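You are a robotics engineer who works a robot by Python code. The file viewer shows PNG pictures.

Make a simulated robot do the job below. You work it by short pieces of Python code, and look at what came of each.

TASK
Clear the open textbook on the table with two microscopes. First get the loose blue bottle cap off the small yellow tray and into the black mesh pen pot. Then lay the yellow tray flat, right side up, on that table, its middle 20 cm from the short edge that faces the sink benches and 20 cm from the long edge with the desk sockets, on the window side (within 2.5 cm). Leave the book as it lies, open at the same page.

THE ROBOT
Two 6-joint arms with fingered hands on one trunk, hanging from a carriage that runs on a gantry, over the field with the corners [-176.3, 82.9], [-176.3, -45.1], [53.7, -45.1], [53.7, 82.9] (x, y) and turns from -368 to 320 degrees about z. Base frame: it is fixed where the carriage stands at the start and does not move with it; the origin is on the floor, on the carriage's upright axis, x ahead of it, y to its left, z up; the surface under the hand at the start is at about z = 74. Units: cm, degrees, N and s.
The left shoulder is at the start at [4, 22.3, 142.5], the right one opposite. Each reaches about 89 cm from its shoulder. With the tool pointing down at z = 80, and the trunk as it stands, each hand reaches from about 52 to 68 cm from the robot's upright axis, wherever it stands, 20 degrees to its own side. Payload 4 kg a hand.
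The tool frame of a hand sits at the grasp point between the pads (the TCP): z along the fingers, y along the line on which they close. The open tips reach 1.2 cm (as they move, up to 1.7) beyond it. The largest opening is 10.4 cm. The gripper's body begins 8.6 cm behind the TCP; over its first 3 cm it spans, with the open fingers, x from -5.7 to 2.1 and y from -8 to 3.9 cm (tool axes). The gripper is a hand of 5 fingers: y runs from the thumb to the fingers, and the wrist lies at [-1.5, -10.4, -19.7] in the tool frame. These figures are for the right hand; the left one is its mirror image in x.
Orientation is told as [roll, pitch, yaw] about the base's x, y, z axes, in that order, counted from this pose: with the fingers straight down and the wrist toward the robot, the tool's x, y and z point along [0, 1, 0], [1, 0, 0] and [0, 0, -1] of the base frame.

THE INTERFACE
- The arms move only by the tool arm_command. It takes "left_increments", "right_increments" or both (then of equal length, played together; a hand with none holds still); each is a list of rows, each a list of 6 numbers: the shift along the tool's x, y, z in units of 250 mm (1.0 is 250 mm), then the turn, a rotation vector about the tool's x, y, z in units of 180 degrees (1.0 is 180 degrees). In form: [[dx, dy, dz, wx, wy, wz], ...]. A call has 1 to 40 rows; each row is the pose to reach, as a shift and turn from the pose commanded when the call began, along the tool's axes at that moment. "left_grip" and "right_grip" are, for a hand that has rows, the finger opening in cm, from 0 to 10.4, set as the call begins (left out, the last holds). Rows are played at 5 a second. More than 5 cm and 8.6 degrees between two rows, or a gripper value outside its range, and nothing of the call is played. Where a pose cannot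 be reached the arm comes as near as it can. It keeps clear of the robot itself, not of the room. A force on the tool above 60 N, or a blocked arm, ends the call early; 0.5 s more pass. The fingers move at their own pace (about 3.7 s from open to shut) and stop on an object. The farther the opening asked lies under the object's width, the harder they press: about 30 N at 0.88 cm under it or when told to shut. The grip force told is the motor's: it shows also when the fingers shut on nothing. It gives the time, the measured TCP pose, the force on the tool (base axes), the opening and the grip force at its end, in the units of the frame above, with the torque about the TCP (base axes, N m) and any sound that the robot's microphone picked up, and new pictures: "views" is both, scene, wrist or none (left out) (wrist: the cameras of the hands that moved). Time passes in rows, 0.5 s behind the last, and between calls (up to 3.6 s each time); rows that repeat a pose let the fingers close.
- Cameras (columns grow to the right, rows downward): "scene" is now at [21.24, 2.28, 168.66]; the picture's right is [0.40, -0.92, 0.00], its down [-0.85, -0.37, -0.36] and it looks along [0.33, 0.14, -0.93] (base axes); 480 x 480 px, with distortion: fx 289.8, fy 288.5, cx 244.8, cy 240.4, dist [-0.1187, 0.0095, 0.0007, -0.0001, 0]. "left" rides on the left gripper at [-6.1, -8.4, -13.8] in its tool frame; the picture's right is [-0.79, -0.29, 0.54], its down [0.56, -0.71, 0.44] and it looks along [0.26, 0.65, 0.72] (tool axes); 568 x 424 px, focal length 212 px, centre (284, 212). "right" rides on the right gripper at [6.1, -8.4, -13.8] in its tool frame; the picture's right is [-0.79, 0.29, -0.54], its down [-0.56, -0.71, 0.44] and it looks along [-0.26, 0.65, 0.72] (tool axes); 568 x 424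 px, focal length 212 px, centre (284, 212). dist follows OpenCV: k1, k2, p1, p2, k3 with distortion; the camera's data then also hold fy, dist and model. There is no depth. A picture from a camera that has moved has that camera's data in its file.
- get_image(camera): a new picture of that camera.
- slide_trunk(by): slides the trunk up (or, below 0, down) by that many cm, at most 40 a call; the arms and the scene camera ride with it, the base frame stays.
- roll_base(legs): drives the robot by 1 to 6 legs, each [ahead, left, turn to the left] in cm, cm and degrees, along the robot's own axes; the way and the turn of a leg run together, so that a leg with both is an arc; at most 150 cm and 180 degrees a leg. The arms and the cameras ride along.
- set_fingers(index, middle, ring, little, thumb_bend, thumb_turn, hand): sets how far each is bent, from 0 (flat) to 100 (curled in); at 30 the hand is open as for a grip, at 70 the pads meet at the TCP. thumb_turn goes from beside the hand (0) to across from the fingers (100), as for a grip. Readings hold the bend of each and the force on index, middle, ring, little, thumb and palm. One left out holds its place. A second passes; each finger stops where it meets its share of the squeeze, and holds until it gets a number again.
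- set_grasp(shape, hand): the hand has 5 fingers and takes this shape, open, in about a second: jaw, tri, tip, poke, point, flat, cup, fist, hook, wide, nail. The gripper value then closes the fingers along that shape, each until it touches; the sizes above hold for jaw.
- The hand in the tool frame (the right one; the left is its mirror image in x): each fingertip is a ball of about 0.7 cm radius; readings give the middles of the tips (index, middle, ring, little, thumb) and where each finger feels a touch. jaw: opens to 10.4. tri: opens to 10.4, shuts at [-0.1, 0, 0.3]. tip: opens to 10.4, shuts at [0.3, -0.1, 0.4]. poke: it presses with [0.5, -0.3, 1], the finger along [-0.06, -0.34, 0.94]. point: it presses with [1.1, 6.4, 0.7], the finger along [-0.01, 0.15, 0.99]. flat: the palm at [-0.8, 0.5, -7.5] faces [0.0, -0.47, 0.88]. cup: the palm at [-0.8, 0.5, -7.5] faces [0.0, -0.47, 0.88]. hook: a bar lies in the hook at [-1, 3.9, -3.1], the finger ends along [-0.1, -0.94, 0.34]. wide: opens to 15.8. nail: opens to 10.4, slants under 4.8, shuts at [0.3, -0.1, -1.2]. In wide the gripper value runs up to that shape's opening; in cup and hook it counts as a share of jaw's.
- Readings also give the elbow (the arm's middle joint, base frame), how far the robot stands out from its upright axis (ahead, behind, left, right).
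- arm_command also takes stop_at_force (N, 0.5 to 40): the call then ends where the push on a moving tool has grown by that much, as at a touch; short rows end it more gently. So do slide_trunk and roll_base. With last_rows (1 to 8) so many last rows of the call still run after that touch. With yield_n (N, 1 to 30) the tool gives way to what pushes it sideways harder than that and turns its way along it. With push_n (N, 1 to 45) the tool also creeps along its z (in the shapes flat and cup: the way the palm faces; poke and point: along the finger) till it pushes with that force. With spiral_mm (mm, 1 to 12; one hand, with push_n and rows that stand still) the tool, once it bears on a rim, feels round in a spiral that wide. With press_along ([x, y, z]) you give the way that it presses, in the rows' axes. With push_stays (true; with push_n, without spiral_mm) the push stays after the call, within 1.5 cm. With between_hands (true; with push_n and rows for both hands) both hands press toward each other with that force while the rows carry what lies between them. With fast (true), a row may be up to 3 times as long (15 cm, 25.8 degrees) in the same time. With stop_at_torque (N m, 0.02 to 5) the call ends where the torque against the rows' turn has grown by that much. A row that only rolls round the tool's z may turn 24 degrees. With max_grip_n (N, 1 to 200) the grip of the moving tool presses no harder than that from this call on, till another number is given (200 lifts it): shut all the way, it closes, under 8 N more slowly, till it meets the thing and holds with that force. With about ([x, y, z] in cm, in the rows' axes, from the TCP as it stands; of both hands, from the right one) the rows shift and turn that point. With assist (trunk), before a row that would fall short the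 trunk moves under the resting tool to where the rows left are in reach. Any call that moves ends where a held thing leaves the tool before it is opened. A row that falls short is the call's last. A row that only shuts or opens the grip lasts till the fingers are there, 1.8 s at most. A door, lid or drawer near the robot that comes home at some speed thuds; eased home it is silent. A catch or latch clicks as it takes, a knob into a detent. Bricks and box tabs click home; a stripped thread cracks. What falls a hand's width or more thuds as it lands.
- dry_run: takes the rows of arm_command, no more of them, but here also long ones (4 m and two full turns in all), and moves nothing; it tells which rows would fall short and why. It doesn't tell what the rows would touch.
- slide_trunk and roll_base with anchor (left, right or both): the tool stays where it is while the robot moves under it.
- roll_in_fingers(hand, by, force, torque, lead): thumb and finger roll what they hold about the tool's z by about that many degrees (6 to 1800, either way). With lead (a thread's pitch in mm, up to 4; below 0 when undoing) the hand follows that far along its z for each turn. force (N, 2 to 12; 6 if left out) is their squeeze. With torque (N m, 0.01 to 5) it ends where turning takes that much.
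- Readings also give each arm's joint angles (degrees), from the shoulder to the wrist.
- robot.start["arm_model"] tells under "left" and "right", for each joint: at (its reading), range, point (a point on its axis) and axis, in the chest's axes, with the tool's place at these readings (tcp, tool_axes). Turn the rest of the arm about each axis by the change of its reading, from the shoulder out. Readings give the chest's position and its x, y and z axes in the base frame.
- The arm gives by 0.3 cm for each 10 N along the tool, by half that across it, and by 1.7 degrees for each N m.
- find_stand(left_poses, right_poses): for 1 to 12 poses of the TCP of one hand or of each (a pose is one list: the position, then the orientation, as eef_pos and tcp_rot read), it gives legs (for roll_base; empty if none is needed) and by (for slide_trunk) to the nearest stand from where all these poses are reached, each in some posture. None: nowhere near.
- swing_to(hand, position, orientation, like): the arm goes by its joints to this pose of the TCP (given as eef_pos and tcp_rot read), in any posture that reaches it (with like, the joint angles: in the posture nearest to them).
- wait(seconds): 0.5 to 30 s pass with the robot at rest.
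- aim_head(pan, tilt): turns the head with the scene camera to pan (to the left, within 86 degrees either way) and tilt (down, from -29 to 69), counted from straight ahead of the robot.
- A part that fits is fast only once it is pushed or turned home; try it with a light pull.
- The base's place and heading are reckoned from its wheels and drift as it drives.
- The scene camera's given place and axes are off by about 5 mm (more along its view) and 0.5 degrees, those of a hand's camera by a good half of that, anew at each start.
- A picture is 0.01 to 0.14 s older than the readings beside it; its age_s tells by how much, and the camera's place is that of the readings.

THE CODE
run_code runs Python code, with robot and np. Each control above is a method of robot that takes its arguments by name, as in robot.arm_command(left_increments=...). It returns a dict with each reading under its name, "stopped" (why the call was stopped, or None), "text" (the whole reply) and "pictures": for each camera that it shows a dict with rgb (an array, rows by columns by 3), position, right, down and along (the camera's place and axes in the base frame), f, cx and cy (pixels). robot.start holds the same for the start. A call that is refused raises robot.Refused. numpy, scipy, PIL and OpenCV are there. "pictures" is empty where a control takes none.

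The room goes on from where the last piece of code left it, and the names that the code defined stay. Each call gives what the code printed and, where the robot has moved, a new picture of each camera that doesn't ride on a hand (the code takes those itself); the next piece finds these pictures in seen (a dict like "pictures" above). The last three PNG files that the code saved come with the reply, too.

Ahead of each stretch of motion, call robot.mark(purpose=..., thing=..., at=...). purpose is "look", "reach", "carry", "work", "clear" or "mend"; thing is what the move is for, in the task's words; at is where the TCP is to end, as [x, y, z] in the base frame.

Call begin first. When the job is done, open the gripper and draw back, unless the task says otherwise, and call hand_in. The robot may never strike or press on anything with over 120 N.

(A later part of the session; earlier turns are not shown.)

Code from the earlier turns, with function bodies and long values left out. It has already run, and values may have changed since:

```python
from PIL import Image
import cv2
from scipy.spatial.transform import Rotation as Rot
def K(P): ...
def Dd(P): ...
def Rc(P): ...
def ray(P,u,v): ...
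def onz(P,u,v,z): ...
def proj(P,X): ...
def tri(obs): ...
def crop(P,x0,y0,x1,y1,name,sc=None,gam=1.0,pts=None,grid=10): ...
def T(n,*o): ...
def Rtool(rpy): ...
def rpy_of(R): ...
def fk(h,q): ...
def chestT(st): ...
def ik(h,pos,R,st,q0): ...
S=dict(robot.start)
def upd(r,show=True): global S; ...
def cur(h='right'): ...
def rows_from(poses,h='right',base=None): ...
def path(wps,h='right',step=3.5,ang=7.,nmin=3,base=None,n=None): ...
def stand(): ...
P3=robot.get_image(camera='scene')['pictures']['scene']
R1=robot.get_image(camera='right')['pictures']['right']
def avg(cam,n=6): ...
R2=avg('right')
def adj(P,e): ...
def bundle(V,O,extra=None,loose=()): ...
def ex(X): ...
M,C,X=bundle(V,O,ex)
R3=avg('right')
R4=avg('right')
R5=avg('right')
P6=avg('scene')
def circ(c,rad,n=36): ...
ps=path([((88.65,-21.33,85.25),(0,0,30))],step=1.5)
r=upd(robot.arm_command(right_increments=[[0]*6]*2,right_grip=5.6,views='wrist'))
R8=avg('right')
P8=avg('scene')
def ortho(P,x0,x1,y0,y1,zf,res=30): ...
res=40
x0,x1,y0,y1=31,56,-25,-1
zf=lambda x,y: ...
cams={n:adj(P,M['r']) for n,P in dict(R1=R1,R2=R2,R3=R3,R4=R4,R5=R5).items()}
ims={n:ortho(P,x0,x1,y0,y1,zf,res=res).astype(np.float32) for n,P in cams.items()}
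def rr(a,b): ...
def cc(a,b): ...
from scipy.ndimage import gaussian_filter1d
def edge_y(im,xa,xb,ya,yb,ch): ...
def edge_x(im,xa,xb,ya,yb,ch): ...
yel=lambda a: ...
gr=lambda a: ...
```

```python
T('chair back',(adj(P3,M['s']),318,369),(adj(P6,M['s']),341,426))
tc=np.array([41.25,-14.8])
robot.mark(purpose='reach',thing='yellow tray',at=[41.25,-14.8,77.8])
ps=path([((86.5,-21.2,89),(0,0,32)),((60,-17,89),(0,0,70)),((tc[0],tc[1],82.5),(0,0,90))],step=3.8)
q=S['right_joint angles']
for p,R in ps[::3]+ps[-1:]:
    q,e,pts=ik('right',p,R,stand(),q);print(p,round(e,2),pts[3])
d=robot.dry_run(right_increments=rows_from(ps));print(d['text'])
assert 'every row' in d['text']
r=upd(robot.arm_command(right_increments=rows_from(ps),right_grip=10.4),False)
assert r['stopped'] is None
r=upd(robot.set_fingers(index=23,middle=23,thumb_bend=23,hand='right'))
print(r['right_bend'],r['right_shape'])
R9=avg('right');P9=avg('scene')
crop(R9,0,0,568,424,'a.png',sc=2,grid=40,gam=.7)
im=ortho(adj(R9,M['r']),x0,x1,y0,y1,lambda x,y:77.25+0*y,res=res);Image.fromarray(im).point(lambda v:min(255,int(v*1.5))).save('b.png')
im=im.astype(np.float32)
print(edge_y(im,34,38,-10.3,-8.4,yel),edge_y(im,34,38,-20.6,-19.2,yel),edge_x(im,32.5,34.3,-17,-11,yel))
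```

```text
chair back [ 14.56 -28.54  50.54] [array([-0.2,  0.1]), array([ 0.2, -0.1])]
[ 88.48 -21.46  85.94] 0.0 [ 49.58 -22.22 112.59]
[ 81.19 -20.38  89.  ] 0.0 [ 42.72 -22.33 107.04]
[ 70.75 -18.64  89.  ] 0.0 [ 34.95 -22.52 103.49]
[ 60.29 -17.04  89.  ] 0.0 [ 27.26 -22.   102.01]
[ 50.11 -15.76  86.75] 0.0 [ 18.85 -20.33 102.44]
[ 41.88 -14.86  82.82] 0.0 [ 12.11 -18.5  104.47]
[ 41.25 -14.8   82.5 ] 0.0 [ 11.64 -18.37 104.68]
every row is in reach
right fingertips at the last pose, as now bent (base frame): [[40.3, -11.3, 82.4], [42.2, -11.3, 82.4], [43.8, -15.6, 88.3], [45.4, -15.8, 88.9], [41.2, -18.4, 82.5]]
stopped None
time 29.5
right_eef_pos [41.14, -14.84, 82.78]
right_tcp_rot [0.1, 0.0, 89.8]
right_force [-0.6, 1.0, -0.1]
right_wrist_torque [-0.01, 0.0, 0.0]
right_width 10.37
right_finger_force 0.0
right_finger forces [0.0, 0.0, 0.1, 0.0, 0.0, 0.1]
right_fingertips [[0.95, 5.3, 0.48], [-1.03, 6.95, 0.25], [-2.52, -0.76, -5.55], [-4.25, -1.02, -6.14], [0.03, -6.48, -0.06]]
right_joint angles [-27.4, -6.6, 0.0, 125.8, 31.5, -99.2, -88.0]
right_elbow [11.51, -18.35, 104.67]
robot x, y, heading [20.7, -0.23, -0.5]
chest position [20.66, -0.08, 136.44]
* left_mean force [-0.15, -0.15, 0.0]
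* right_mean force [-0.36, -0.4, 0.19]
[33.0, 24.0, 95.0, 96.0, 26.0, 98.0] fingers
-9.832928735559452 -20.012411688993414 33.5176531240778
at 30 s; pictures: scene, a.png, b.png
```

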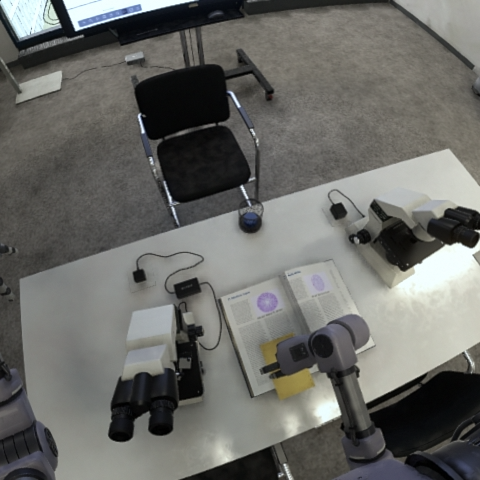

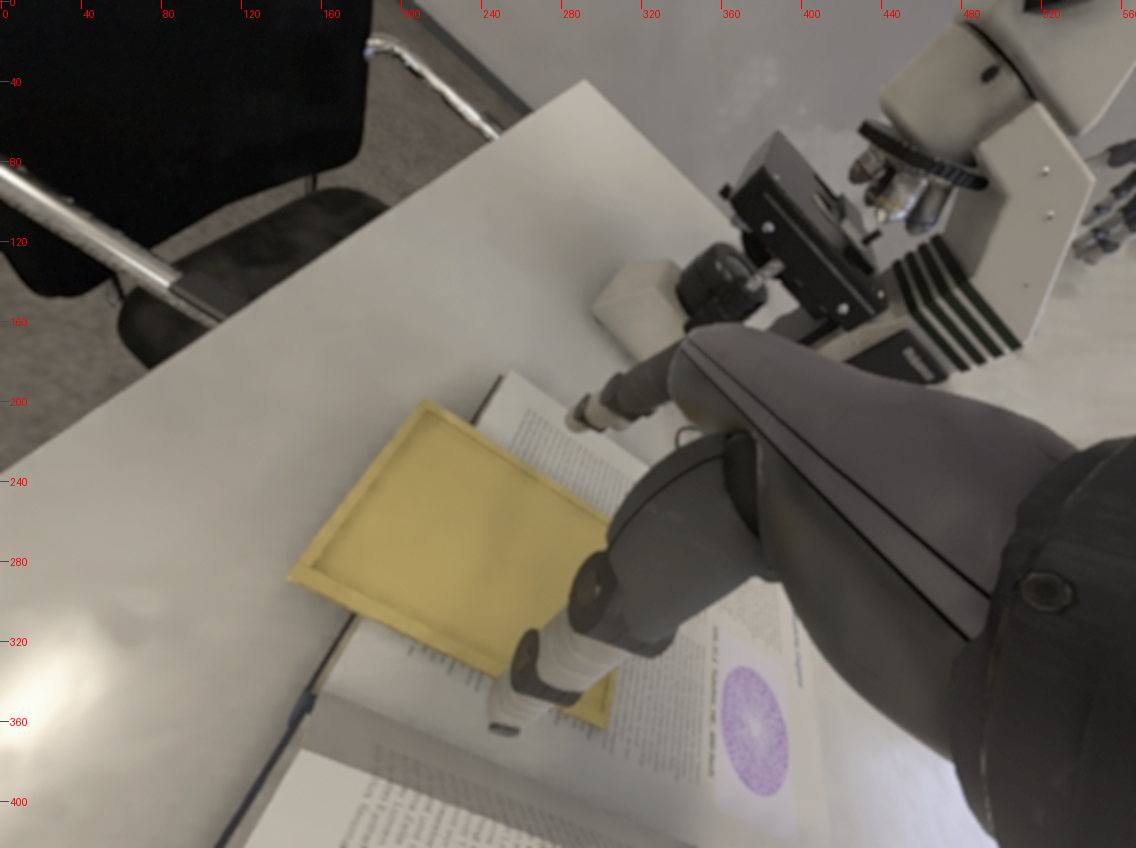

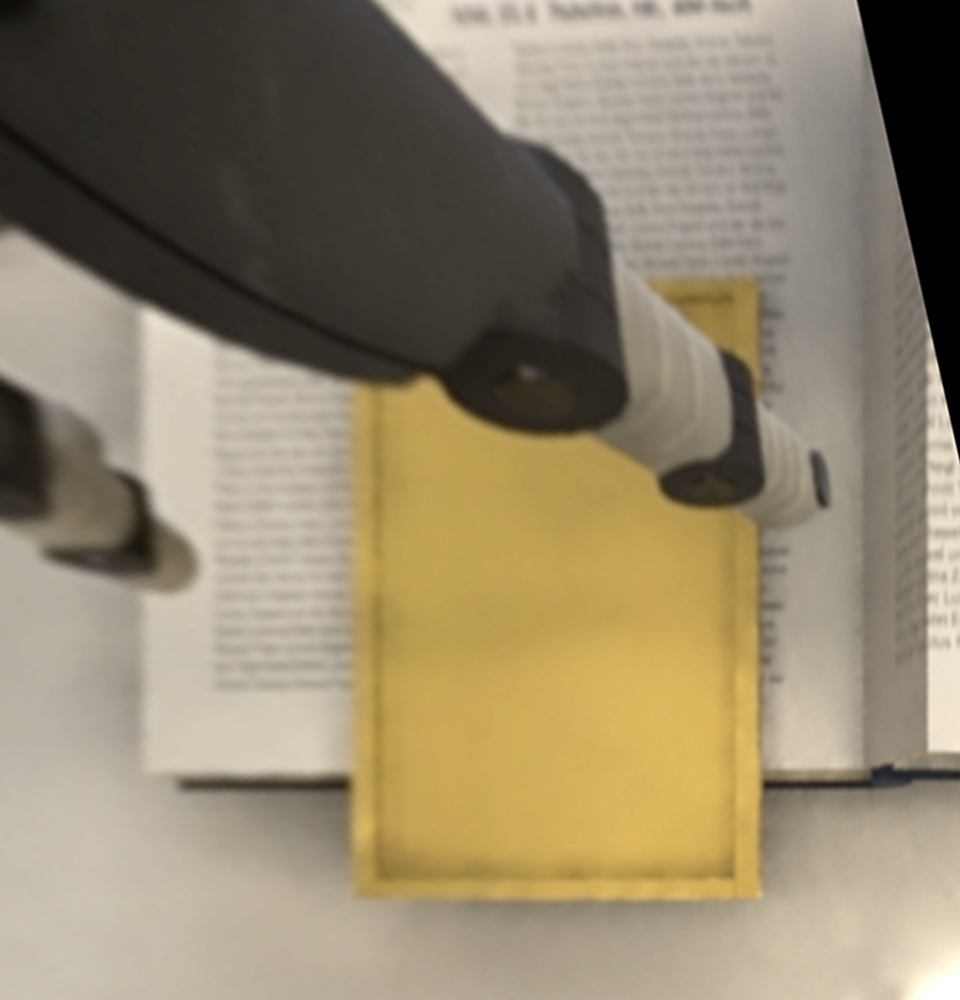

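```python
r=upd(robot.wait(seconds=.5))
print(r['text'])
```

```text
stopped None
time 30.0
right_eef_pos [41.14, -14.85, 82.78]
right_tcp_rot [0.1, 0.0, 89.8]
right_force [0.2, 0.0, 0.0]
right_wrist_torque [-0.03, -0.01, 0.02]
right_width 10.39
right_finger_force 0.1
right_finger forces [0.0, 0.1, 0.0, 0.0, 0.1, 0.1]
right_fingertips [[0.95, 5.3, 0.48], [-0.93, 7.08, 0.18], [-2.52, -0.76, -5.55], [-4.25, -1.02, -6.14], [0.03, -6.48, -0.06]]
right_joint angles [-27.4, -6.6, 0.0, 125.8, 31.5, -99.2, -88.0]
right_elbow [11.51, -18.35, 104.67]
robot x, y, heading [20.7, -0.23, -0.5]
chest position [20.66, -0.08, 136.44]
* left_mean force [0.27, -0.08, 0.18]
* right_mean force [-0.02, -0.05, -0.12]
time: 30.0
left_eef_pos: [80.04, 42.25, 103.46]
left_tcp_rot: [0.0, 0.0, -0.3]
left_force: [-0.1, 1.3, 0.4]
left_mean force: [0.27, -0.08, 0.18]
left_wrist_torque: [0.02, -0.01, 0.0]
left_width: 10.37
left_finger_force: 0.1
left_shape: jaw
left_bend: [30.0, 30.0, 30.0, 30.0, 30.0, 98.0]
left_finger forces: [0.0, 0.0, 0.0, 0.0, 0.0, 0.1]
left_fingertips: [[-1.12, 5.77, 0.31], [0.99, 5.95, 0.34], [3.08, 5.89, 0.01], [5.45, 5.5, -1.79], [0.0, -5.93, 0.25]]
left_joint angles: [26.3, 25.8, 0.0, 93.9, 25.6, -82.9, 1.7]
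left_elbow: [41.26, 37.38, 109.96]
right_eef_pos: [41.14, -14.85, 82.78]
right_tcp_rot: [0.1, 0.0, 89.8]
right_force: [0.2, 0.0, 0.0]
right_mean force: [-0.02, -0.05, -0.12]
right_wrist_torque: [-0.03, -0.01, 0.02]
right_width: 10.39
right_finger_force: 0.1
right_shape: fingers
right_bend: [33.0, 23.0, 95.0, 96.0, 26.0, 98.0]
right_finger forces: [0.0, 0.1, 0.0, 0.0, 0.1, 0.1]
right_fingertips: [[0.95, 5.3, 0.48], [-0.93, 7.08, 0.18], [-2.52, -0.76, -5.55], [-4.25, -1.02, -6.14], [0.03, -6.48, -0.06]]
right_joint angles: [-27.4, -6.6, 0.0, 125.8, 31.5, -99.2, -88.0]
right_elbow: [11.51, -18.35, 104.67]
trunk travel left (down, up): [-53.8, 26.2]
robot x, y, heading: [20.7, -0.23, -0.5]
stands out: [66.8, 15.1, 48.7, 30.1]
chest position: [20.66, -0.08, 136.44]
chest axes: [[1.0, -0.003, 0.0], [0.003, 1.0, 0.0], [0.0, 0.0, 1.0]]
head pan, tilt: [-20.0, 64.1]
at 30 s; pictures: scene
```

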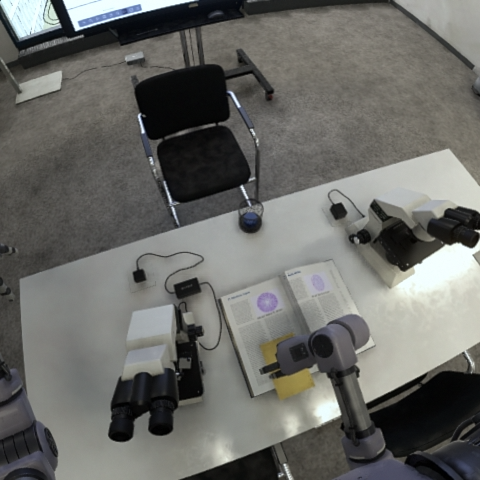

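```python
r=upd(robot.set_fingers(index=25,middle=25,hand='right'),False)
print(r['right_bend'],r['right_fingertips'],r['right_finger forces'],r['stopped'])
```

```text
[33.0, 25.0, 95.0, 96.0, 26.0, 98.0] [[0.95, 5.3, 0.48], [-0.95, 6.81, 0.3], [-2.52, -0.76, -5.55], [-4.25, -1.02, -6.14], [0.03, -6.48, -0.06]] [0.0, 0.0, 0.0, 0.0, 0.0, 0.0] None
at 31 s; pictures: scene
```

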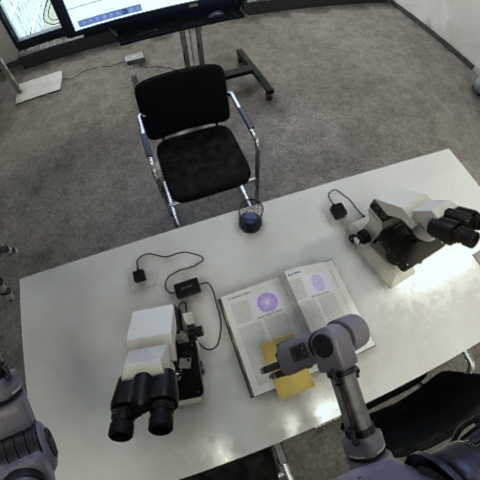

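```python
r=upd(robot.set_grasp(shape='wide',hand='right'),False)
print(r['right_bend'],r['right_fingertips'],r['right_finger forces'],r['stopped'],r['right_width'])
ps=path([((41.3,-14.92,79.3),(0,0,90))],step=1.0,n=6)
r=upd(robot.arm_command(right_increments=rows_from(ps),right_grip=11.6))
print(r['right_bend'])
R10=avg('right')
crop(R10,120,150,400,400,'a.png',sc=4,grid=20,gam=.7)
im=ortho(adj(R10,M['r']),x0,x1,y0,y1,lambda x,y:77.25+0*y,res=res).astype(np.float32)
print(edge_y(im,34,38,-10.3,-8.4,yel),edge_y(im,34,38,-20.6,-19.2,yel),edge_x(im,32.5,34.3,-17,-11,yel))
```

```text
[12.0, 14.0, 18.0, 8.0, 0.0, 96.0] [[1.5, 8.35, -1.58], [-1.01, 8.48, -1.62], [-3.24, 7.57, -1.39], [-5.84, 7.19, -3.2], [0.06, -8.45, -1.34]] [0.0, 0.0, 0.1, 0.0, 0.0, 0.0] None 15.61
stopped None
time 33.5
right_eef_pos [41.32, -14.97, 79.32]
right_tcp_rot [0.2, 0.0, 89.9]
right_force [0.3, -0.3, 0.2]
right_wrist_torque [-0.01, 0.01, -0.02]
right_width 11.85
right_finger_force 6.2
right_finger forces [0.0, 0.0, 0.0, 0.0, 0.0, 0.0]
right_fingertips [[1.11, 6.34, -0.04], [-0.98, 6.4, 0.01], [-3.19, 6.51, -0.24], [-5.48, 5.71, -1.95], [0.0, -6.32, -0.17]]
right_joint angles [-26.6, -5.4, 0.0, 119.0, 32.2, -93.7, -90.6]
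right_elbow [12.27, -19.4, 104.67]
robot x, y, heading [20.7, -0.23, -0.5]
chest position [20.67, -0.07, 136.44]
* right joints allow a turn about the tool's z of [30.0, -30.0]
[29.0, 27.0, 26.0, 26.0, 11.0, 97.0]
-9.988234015210214 -20.141774854154846 33.582174551318104
at 34 s; pictures: scene, a.png
```

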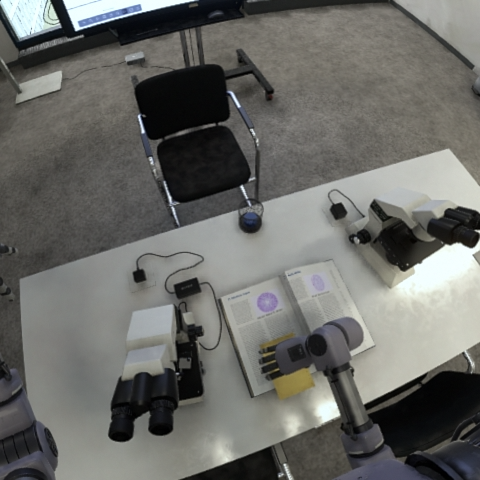

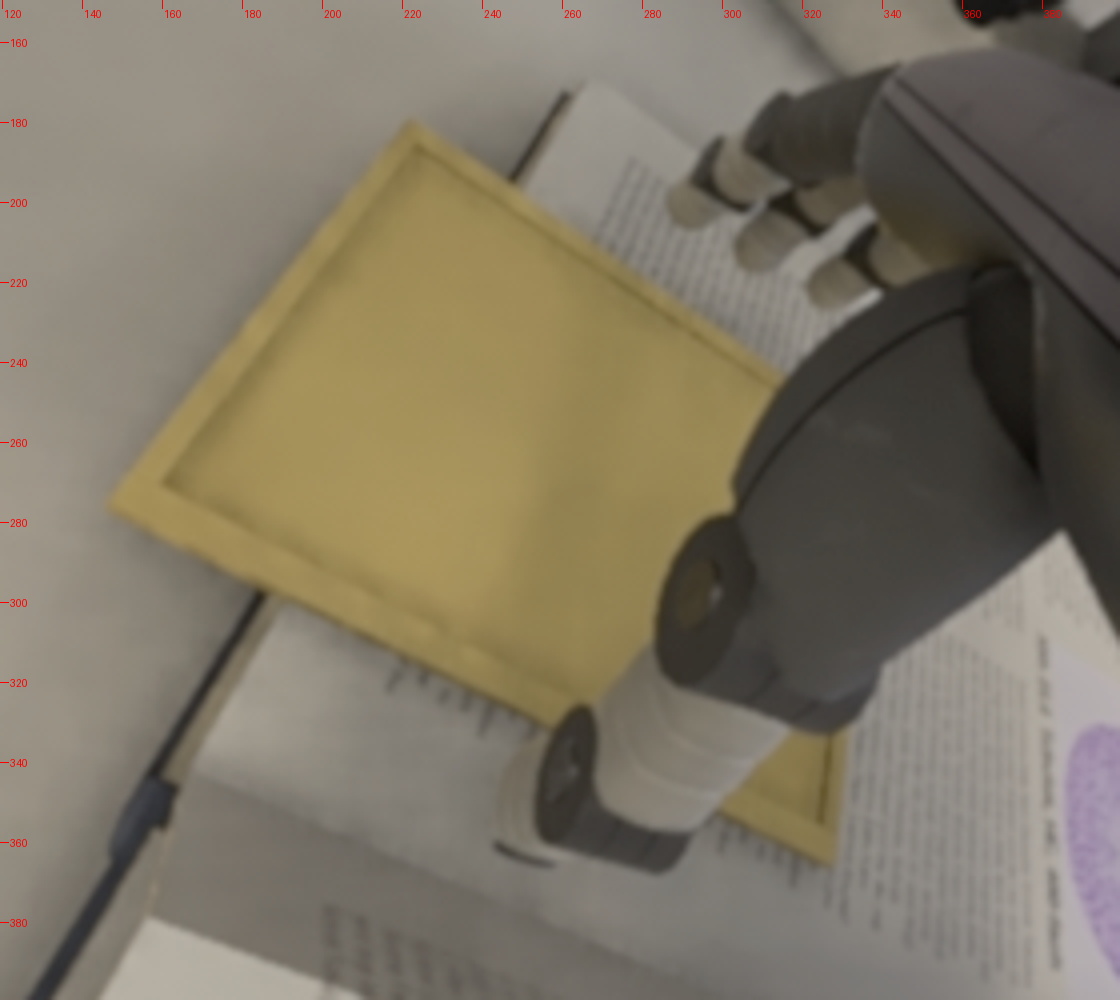

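```python
ori=(0.8,-0.4,90)
tips=np.array(S['right_fingertips']);print(tips@Rtool(ori).T, tips@Rtool((-0.8,-0.4,90)).T)
W=tips@Rtool(ori).T
if W[2,2]>(tips@Rtool((-.8,-.4,90)).T)[2,2]: ori=(-.8,-.4,90)
ps=[(np.array([41.2,-15.0,z]),Rtool(ori)) for z in (78.85,78.4,78.05,77.85,77.7,77.55,77.4,77.25,77.1,76.95)]
r=upd(robot.arm_command(right_increments=rows_from(ps),stop_at_force=2.5))
p,R=cur();print(p+np.array(r['right_fingertips'])@R.T)
R11=avg('right')
crop(R11,120,150,400,400,'a.png',sc=4,grid=20,gam=.7)
```

```text
[[-1.11  6.34  0.1 ]
 [ 0.98  6.4   0.02]
 [ 3.19  6.51  0.24]
 [ 5.51  5.7   1.91]
 [ 0.   -6.32  0.13]] [[-1.11  6.34  0.07]
 [ 0.98  6.4   0.05]
 [ 3.19  6.51  0.33]
 [ 5.45  5.7   2.07]
 [-0.   -6.32  0.13]]
stopped stopped in row 9 (right hand): the force on the tool changed by as much as was asked; the commanded pose now lies on the row's line, as far along as the tool got
time 35.9
right_eef_pos [41.4, -14.95, 77.43]
right_tcp_rot [0.9, -0.1, 90.2]
right_force [0.5, 0.0, 1.4]
right_wrist_torque [-0.07, -0.03, 0.01]
right_width 11.63
right_finger_force 0.1
right_finger forces [0.0, 0.0, 0.0, 0.0, 0.8, 0.0]
right_fingertips [[1.19, 6.38, -0.02], [-0.92, 6.43, 0.03], [-3.19, 6.51, -0.24], [-5.57, 6.05, -2.31], [-0.02, -6.61, -0.16]]
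right_joint angles [-25.7, -4.7, 0.0, 115.1, 32.7, -91.6, -91.8]
right_elbow [12.58, -19.5, 104.27]
robot x, y, heading [20.7, -0.23, -0.5]
chest position [20.67, -0.09, 136.44]
* right_touch [None, None, None, None, [-0.01, -6.58, 0.53]]
* right joints allow a turn about the tool's z of [40.0, -30.0]
* stopped in row 9 (right hand) the force on the tool changed by as much as was asked; the commanded pose now lies on the row's line, as far along as the tool got
[[ 40.19  -8.57  77.48]
 [ 42.3   -8.52  77.4 ]
 [ 44.57  -8.43  77.63]
 [ 46.98  -8.88  79.66]
 [ 41.45 -21.56  77.58]]
at 36 s; pictures: scene, a.png
```

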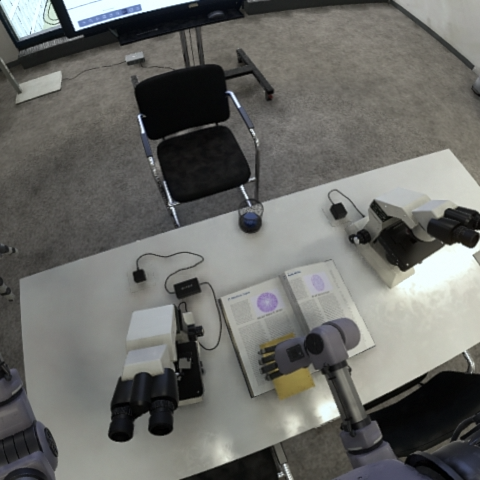

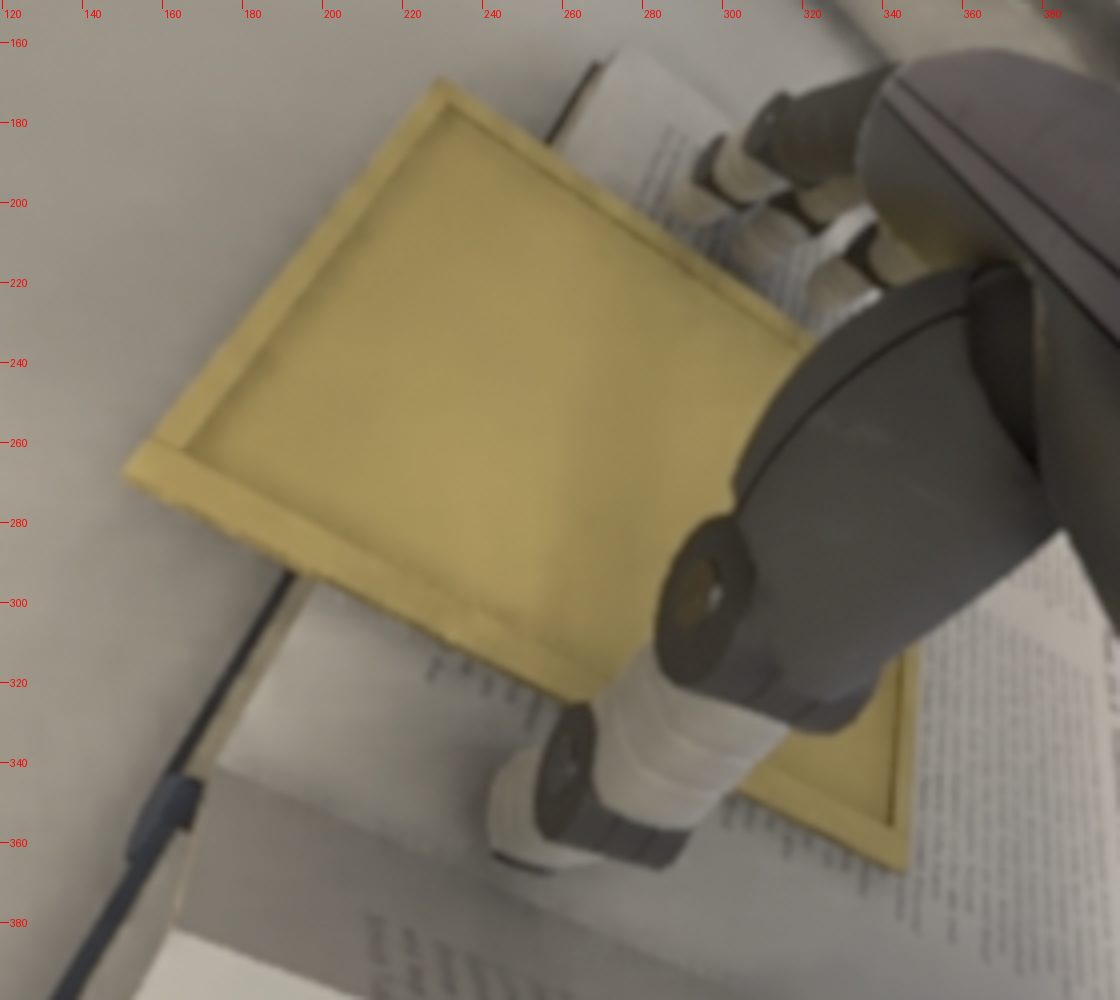

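```python
p,R=cur();piv=p+R@np.array([0,-6.6,.53])
ps=[]
for a in np.arange(.35,3.2,.35):
    Q=Rot.from_euler('x',-a,degrees=True).as_matrix();ps.append((piv+Q@(p-piv),Q@R))
r=upd(robot.arm_command(right_increments=rows_from(ps),stop_at_force=1.8))
p,R=cur();print(p+np.array(r['right_fingertips'])@R.T)
R12=avg('right')
crop(R12,120,150,400,400,'a.png',sc=4,grid=20,gam=.7)
```

```text
stopped stopped in row 5 (right hand): the force on the tool changed by as much as was asked; the commanded pose now lies on the row's line, as far along as the tool got
time 37.4
right_eef_pos [41.33, -15.05, 77.41]
right_tcp_rot [0.9, 0.8, 90.3]
right_force [0.1, 0.4, 0.7]
right_wrist_torque [0.0, -0.01, -0.02]
right_width 11.72
right_finger_force 0.1
right_finger forces [0.0, 0.5, 0.0, 0.1, 0.4, 0.1]
right_fingertips [[1.19, 6.38, -0.02], [-0.99, 6.56, -0.02], [-3.19, 6.51, -0.24], [-5.45, 5.77, -2.0], [-0.03, -6.52, -0.26]]
right_joint angles [-25.7, -5.6, 0.0, 115.1, 31.0, -91.8, -92.2]
right_elbow [12.52, -18.64, 104.29]
robot x, y, heading [20.7, -0.23, -0.5]
chest position [20.66, -0.08, 136.44]
* right_touch [None, [-1.34, 6.93, 0.8], None, None, [0.05, -6.53, 0.6]]
* right joints allow a turn about the tool's z of [30.0, -30.0]
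* stopped in row 5 (right hand) the force on the tool changed by as much as was asked; the commanded pose now lies on the row's line, as far along as the tool got
[[ 40.11  -8.68  77.36]
 [ 42.29  -8.49  77.32]
 [ 44.49  -8.52  77.51]
 [ 46.78  -9.23  79.24]
 [ 41.4  -21.57  77.76]]
at 37 s; pictures: scene, a.png
```

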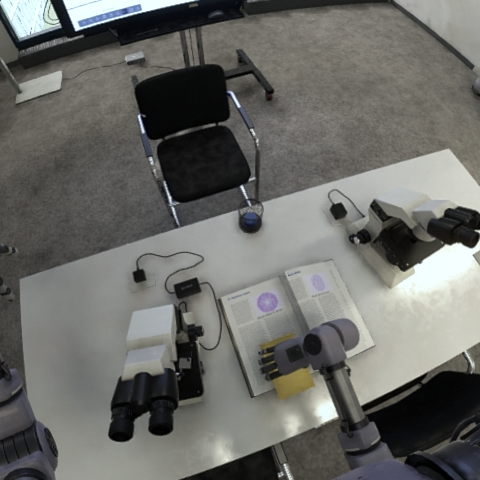

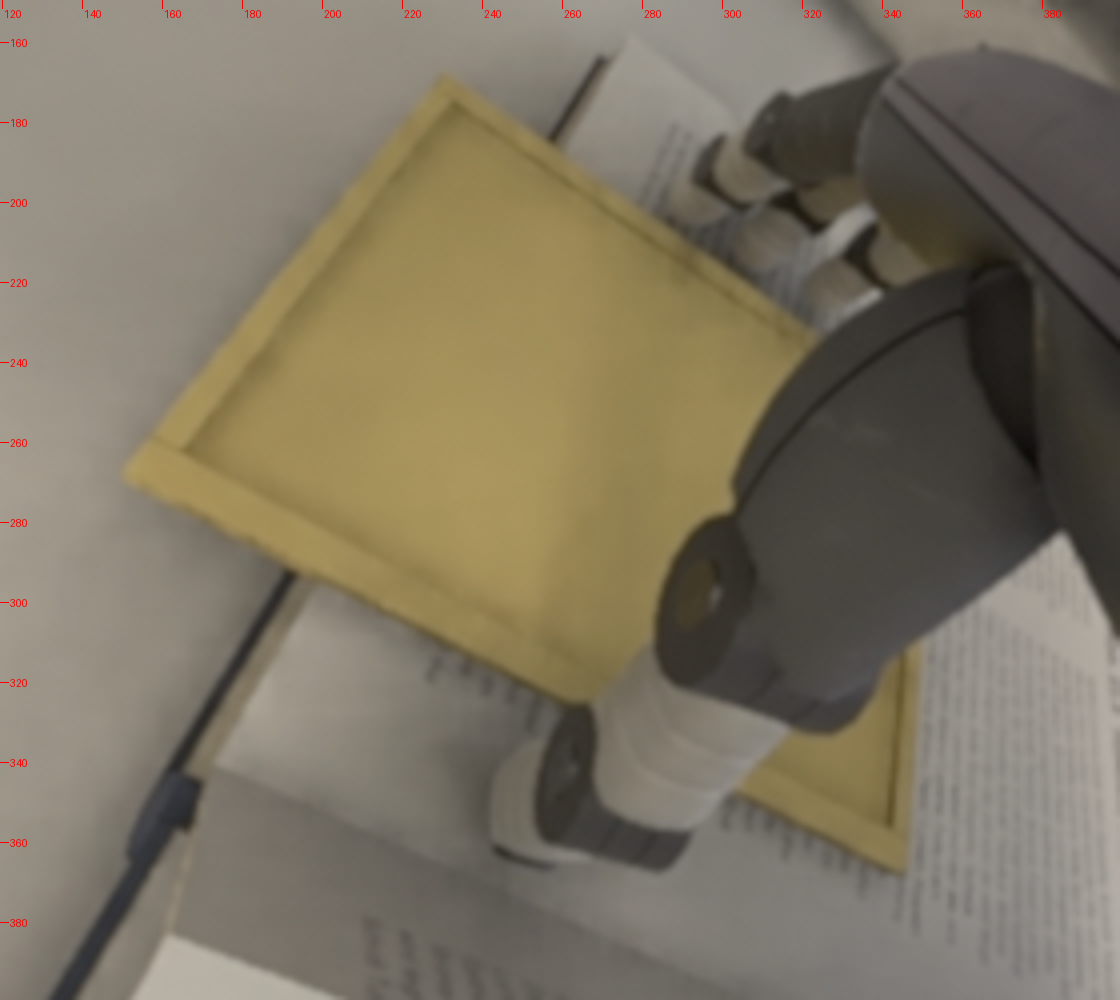

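```python
r=upd(robot.arm_command(right_increments=[[0]*6]*7,right_grip=8.8,max_grip_n=10,push_n=2))
p,R=cur();print(p+np.array(r['right_fingertips'])@R.T)
R13=avg('right')
crop(R13,120,150,400,400,'a.png',sc=4,grid=20,gam=.7)
```

```text
stopped None
time 39.6
right_eef_pos [41.39, -14.9, 77.89]
right_tcp_rot [1.0, 0.8, 90.2]
right_force [0.1, -0.5, 3.4]
right_wrist_torque [0.15, 0.02, -0.06]
right_width 10.02
right_finger_force 4.6
right_finger forces [4.0, 0.1, 0.8, 0.1, 4.5, 0.2]
right_fingertips [[1.09, 5.44, 0.41], [-1.04, 5.8, 0.37], [-2.97, 5.11, 0.07], [-5.16, 4.39, -1.27], [0.08, -5.81, 0.15]]
right_joint angles [-25.8, -5.7, 0.0, 115.9, 31.1, -92.3, -91.8]
right_elbow [12.22, -18.76, 104.25]
robot x, y, heading [20.7, -0.23, -0.5]
chest position [20.67, -0.09, 136.44]
* left_mean force [-0.02, -0.08, -0.19]
* right_mean force [0.06, -0.3, 3.79]
* right_touch [[0.94, 5.09, 0.71], None, [-3.02, 5.09, 0.78], None, [-0.03, -5.31, 0.5]]
* right joints allow a turn about the tool's z of [30.0, -30.0]
[[ 40.27  -9.47  77.42]
 [ 42.4   -9.1   77.42]
 [ 44.34  -9.78  77.7 ]
 [ 46.56 -10.48  79.01]
 [ 41.33 -20.71  77.82]]
at 40 s; pictures: scene, a.png
```

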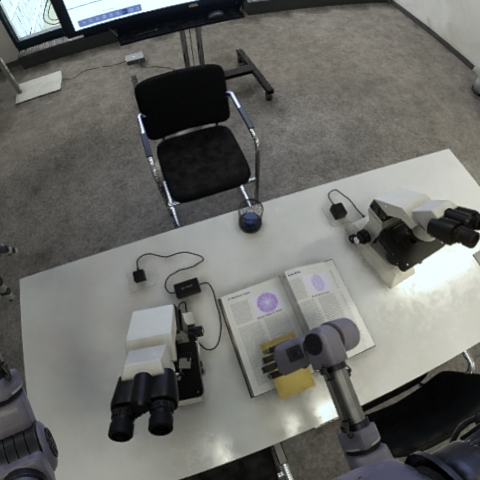

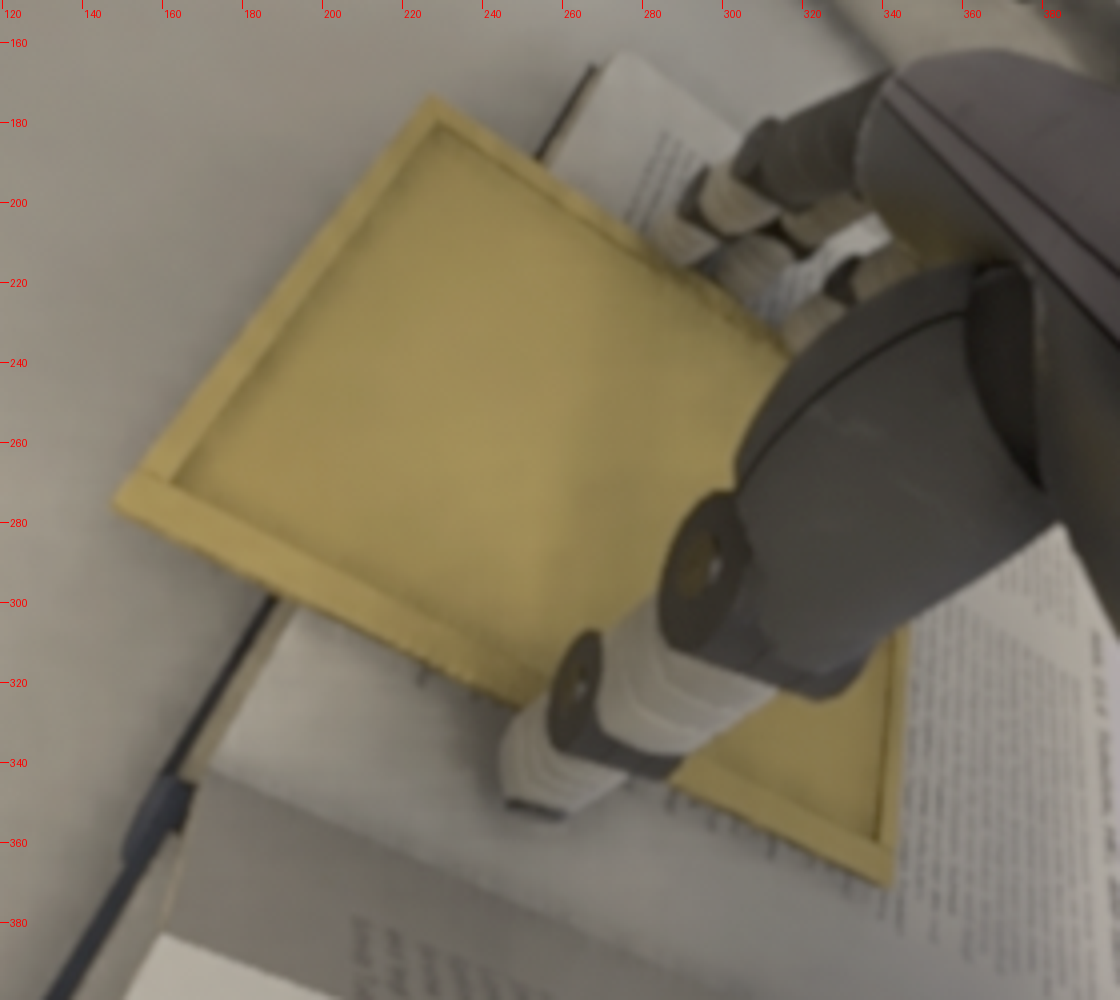

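```python
p,R=cur()
print(robot.dry_run(right_increments=rows_from(path([((32.5,-15,77.2),(3,0.8,90)),((33,-15,90),(3,0.8,90))])))['text'])
robot.mark(purpose='work',thing='yellow tray (slide it out over the edge of the textbook for a firm grip)',at=[38.2,-14.9,77.95])
ps=path([((p[0]-.6,p[1],p[2]+.03),rpy_of(R)),((p[0]-3.2,p[1],p[2]+.03),rpy_of(R))],step=.7)
r=upd(robot.arm_command(right_increments=rows_from(ps)))
p,R=cur();print(p+np.array(r['right_fingertips'])@R.T)
R14=avg('right')
crop(R14,120,150,400,400,'a.png',sc=4,grid=20,gam=.7)
x0,x1=27,52
im=ortho(adj(R14,M['r']),x0,x1,y0,y1,lambda x,y:77.0+(-9.9-y)*.035,res=res);Image.fromarray(im).point(lambda v:min(255,int(v*1.5))).save('b.png')
im=im.astype(np.float32)
print(edge_y(im,31.5,35,-10.8,-9,yel),edge_y(im,31.5,35,-21,-19.2,yel),edge_x(im,29,33,-17,-11,yel))
```

```text
right hand would fall short: row 7, 8, 9 (row 7: the arm would meet the robot's body; short by 3.6 cm and 0.0 degrees; another posture of the arm reaches the last pose; with assist the robot looks for a place from which the rows are in reach)
right fingertips at the last pose, as now bent (base frame): [[31.7, -9.6, 89.4], [33.8, -9.2, 89.2], [35.8, -9.8, 89.5], [38.1, -10.5, 90.8], [32.8, -20.8, 89.7]]
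stopped None
time 41.6
right_eef_pos [38.35, -14.77, 78.03]
right_tcp_rot [0.6, 0.6, 90.1]
right_force [2.0, 1.1, 7.8]
right_wrist_torque [0.16, -0.04, -0.01]
right_width 9.23
right_finger_force 5.4
right_finger forces [4.6, 2.2, 0.1, 0.0, 4.8, 0.1]
right_fingertips [[0.95, 4.96, 0.39], [-0.96, 5.57, 0.4], [-3.01, 5.22, 0.12], [-5.17, 4.15, -1.17], [-0.1, -5.44, 0.29]]
right_joint angles [-30.9, -6.2, 0.0, 119.0, 31.0, -90.8, -93.4]
right_elbow [9.62, -18.53, 105.66]
robot x, y, heading [20.7, -0.23, -0.5]
chest position [20.82, 0.0, 136.41]
* right_touch [[1.16, 5.12, 1.04], [-1.03, 5.35, 0.88], None, None, [-0.09, -4.96, 0.76]]
* right joints allow a turn about the tool's z of [30.0, -20.0]
[[ 37.39  -9.82  77.6 ]
 [ 39.3   -9.2   77.56]
 [ 41.35  -9.55  77.82]
 [ 43.52 -10.6   79.1 ]
 [ 38.46 -20.21  77.8 ]]
-9.64133371356086 -19.938912095625433 31.061169546038744
at 42 s; pictures: scene, a.png, b.png
```

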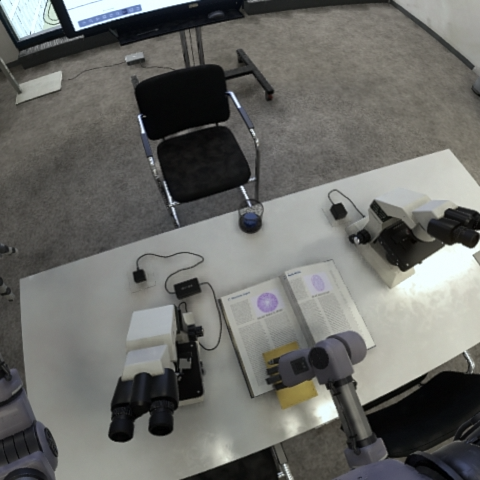

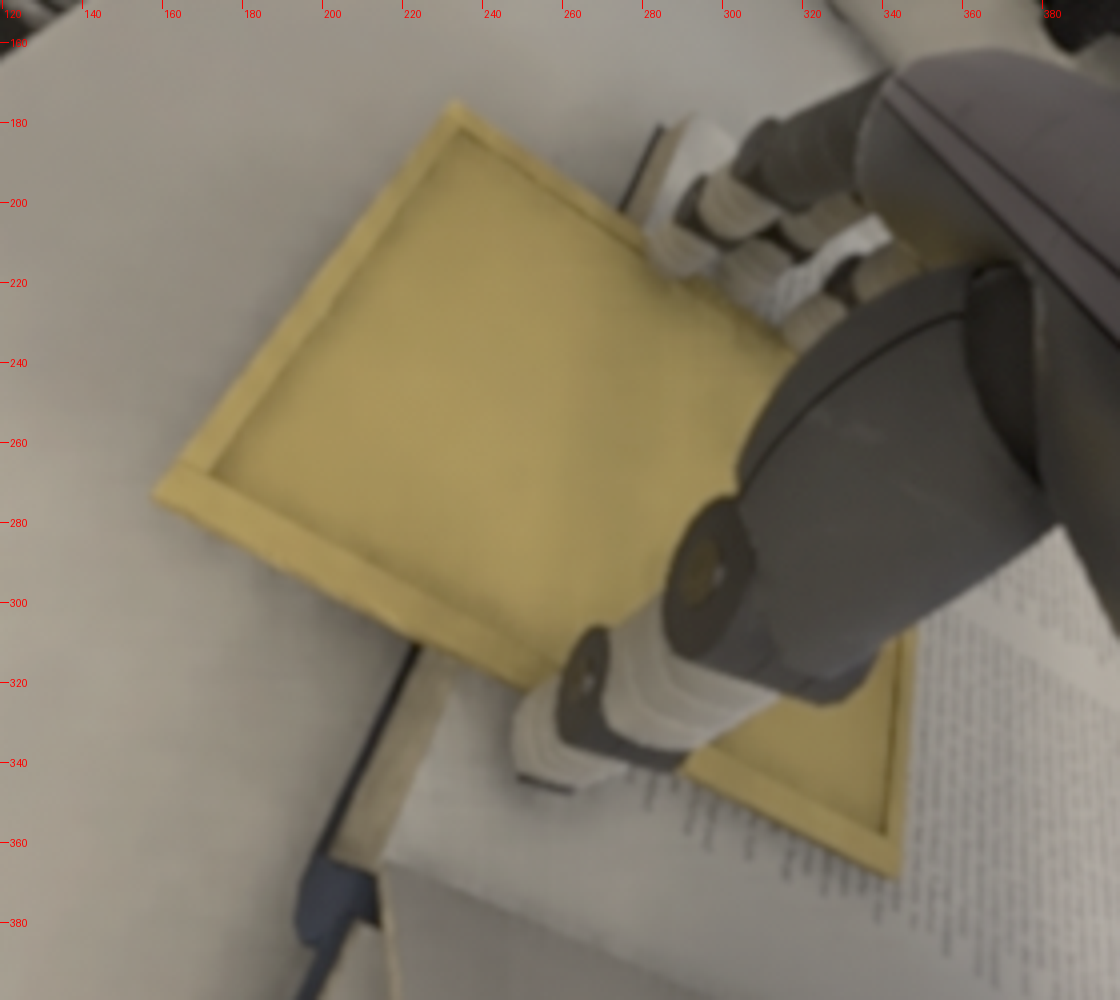

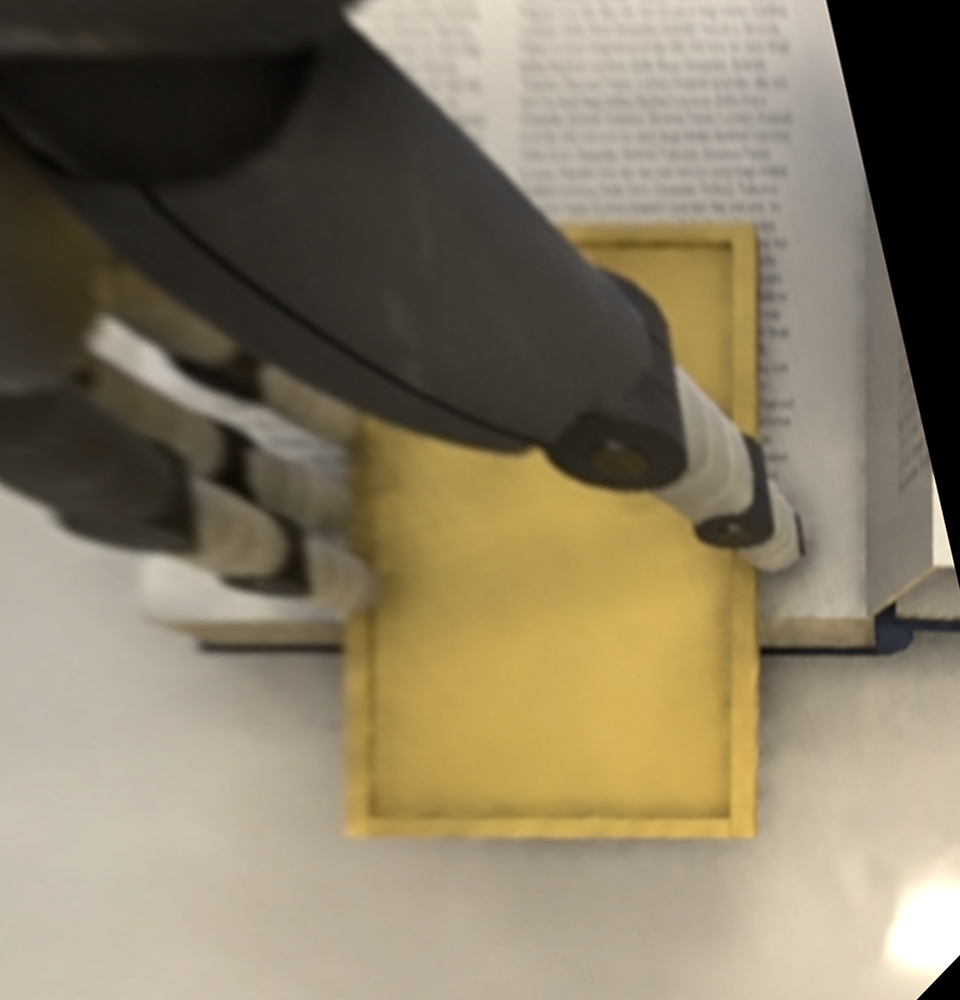

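```python
robot.mark(purpose='reach',thing='yellow tray (overhanging end)',at=[32.65,-14.85,77.12])
p,R=cur();ori=(2.5,0.9,90)
b=(p+[0,0,.05],R)
ps=[b]*4+path([((33.3,-14.85,78.05),(1.5,.8,90)),((32.6,-14.85,77.7),ori),((32.6,-14.85,77.12),ori)],step=1.0,base=b)
d=robot.dry_run(right_increments=rows_from(ps));print(d['text'])
assert 'every row' in d['text']
r=upd(robot.arm_command(right_increments=rows_from(ps),right_grip=11.7))
p,R=cur();print(p+np.array(r['right_fingertips'])@R.T)
R15=avg('right')
crop(R15,140,150,420,400,'a.png',sc=4,grid=20,gam=.7)
im=ortho(adj(R15,M['r']),x0,x1,y0,y1,lambda x,y:77.0+(-9.9-y)*.035,res=res);Image.fromarray(im).point(lambda v:min(255,int(v*1.5))).save('b.png')
im=im.astype(np.float32)
print(edge_y(im,31.5,35,-10.8,-9,yel),edge_y(im,31.5,35,-21,-19.2,yel),edge_x(im,29,33,-17,-11,yel))
```

```text
every row is in reach
right fingertips at the last pose, as now bent (base frame): [[31.2, -10.0, 76.4], [33.2, -9.4, 76.3], [35.3, -9.8, 76.5], [37.5, -10.9, 77.7], [32.4, -20.5, 76.7]]
stopped None
time 46.6
right_eef_pos [32.33, -14.88, 77.04]
right_tcp_rot [2.7, 0.6, 90.2]
right_force [-1.9, -1.5, 5.7]
right_wrist_torque [0.42, -0.22, 0.1]
right_width 11.68
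right_finger_force 0.1
right_finger forces [0.0, 0.0, 7.0, 0.1, 0.0, 0.1]
right_fingertips [[1.17, 6.48, -0.12], [-1.0, 6.47, -0.1], [-3.25, 6.66, -0.41], [-5.61, 6.13, -2.16], [-0.05, -6.57, -0.23]]
right_joint angles [-39.1, -6.2, 0.0, 120.6, 31.3, -87.2, -96.4]
right_elbow [5.51, -18.46, 108.3]
robot x, y, heading [20.7, -0.23, -0.5]
chest position [20.72, -0.07, 136.54]
* right_touch [None, None, [-3.63, 7.1, 0.15], None, None]
* right joints allow a turn about the tool's z of [30.0, -20.0]
[[ 31.14  -8.4   77.15]
 [ 33.31  -8.41  77.03]
 [ 35.57  -8.21  77.23]
 [ 38.01  -8.71  78.87]
 [ 32.41 -21.45  77.34]]
-9.437413575664745 -21.031295309799756 30.081847179356927
at 47 s; pictures: scene, a.png, b.png
```

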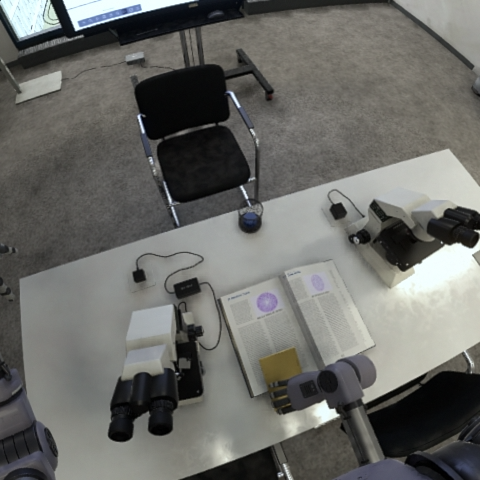

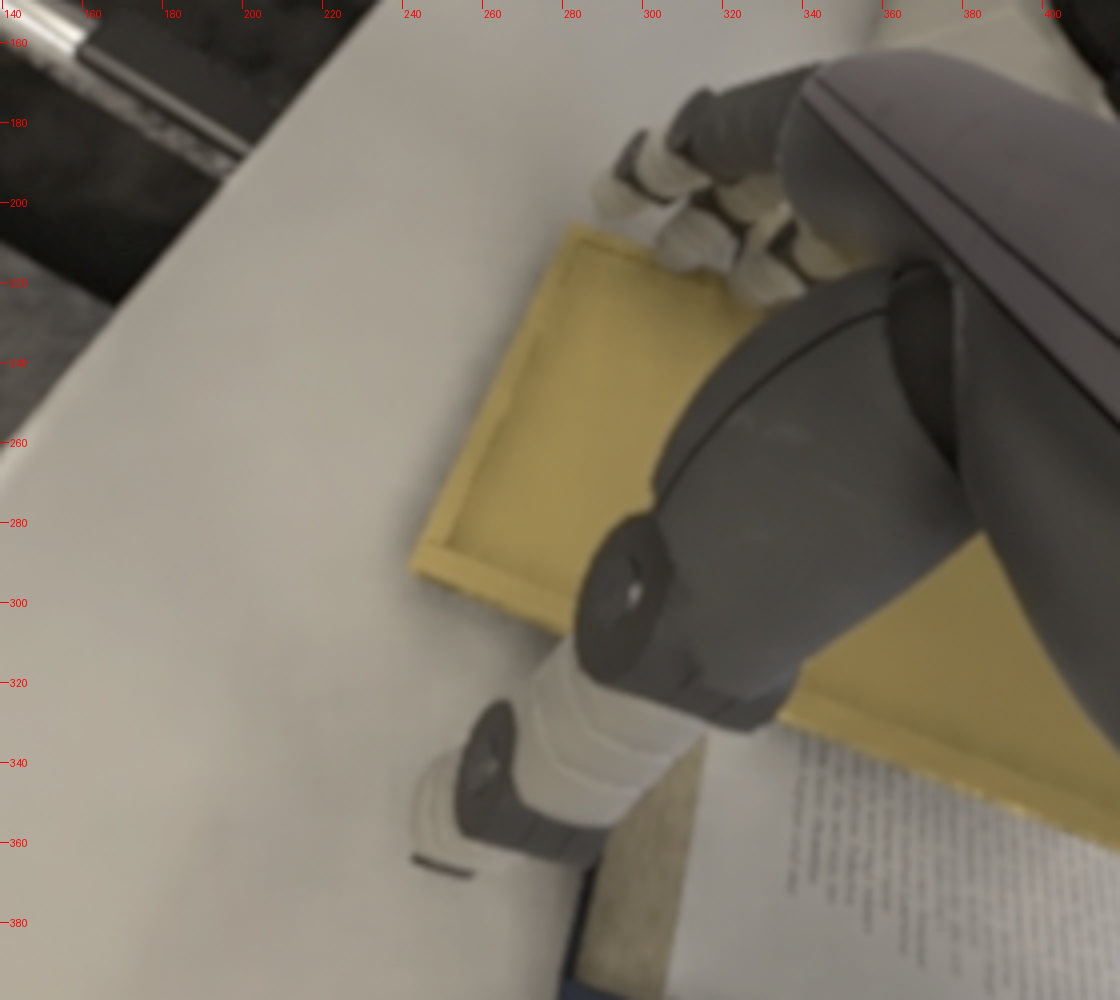

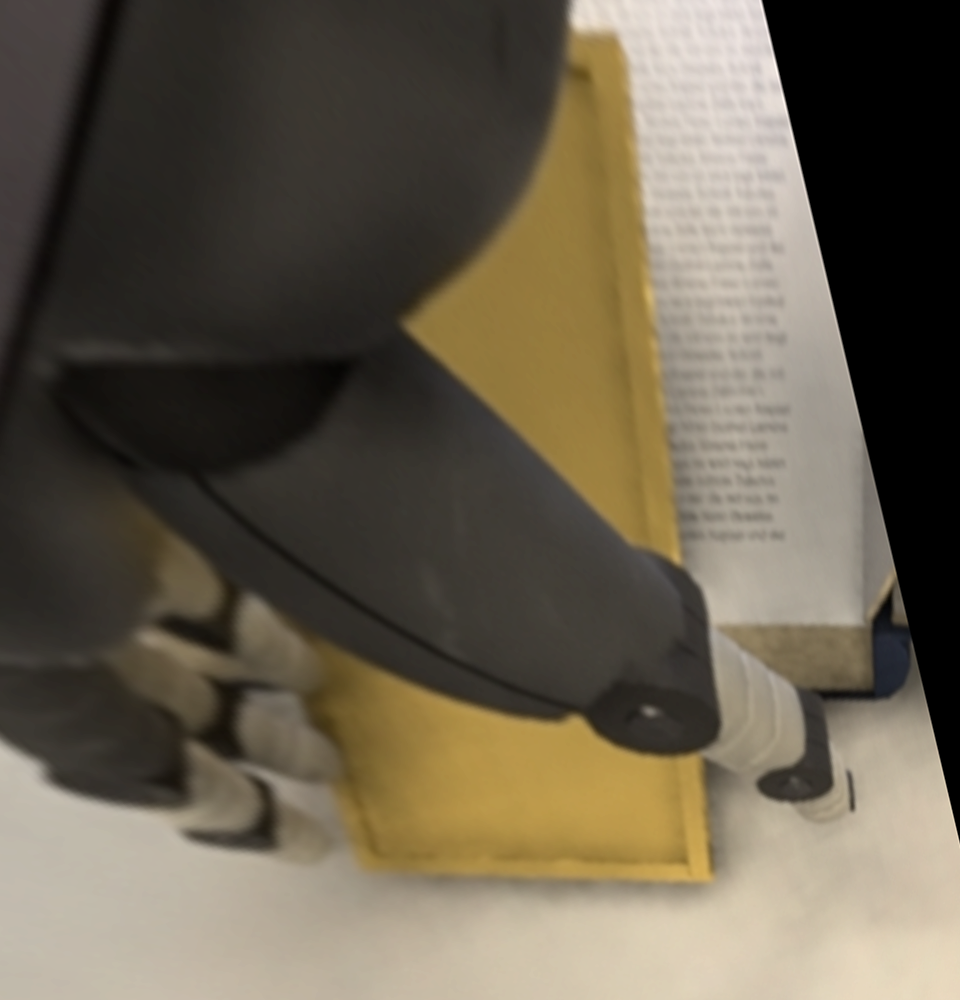

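```python
P10=avg('scene')
crop(P10,235,325,335,425,'a.png',sc=11,gam=.8)
crop(R15,200,170,520,424,'b.png',sc=4,grid=20,gam=.7)
```

```text
at 47 s; pictures: a.png, b.png
```

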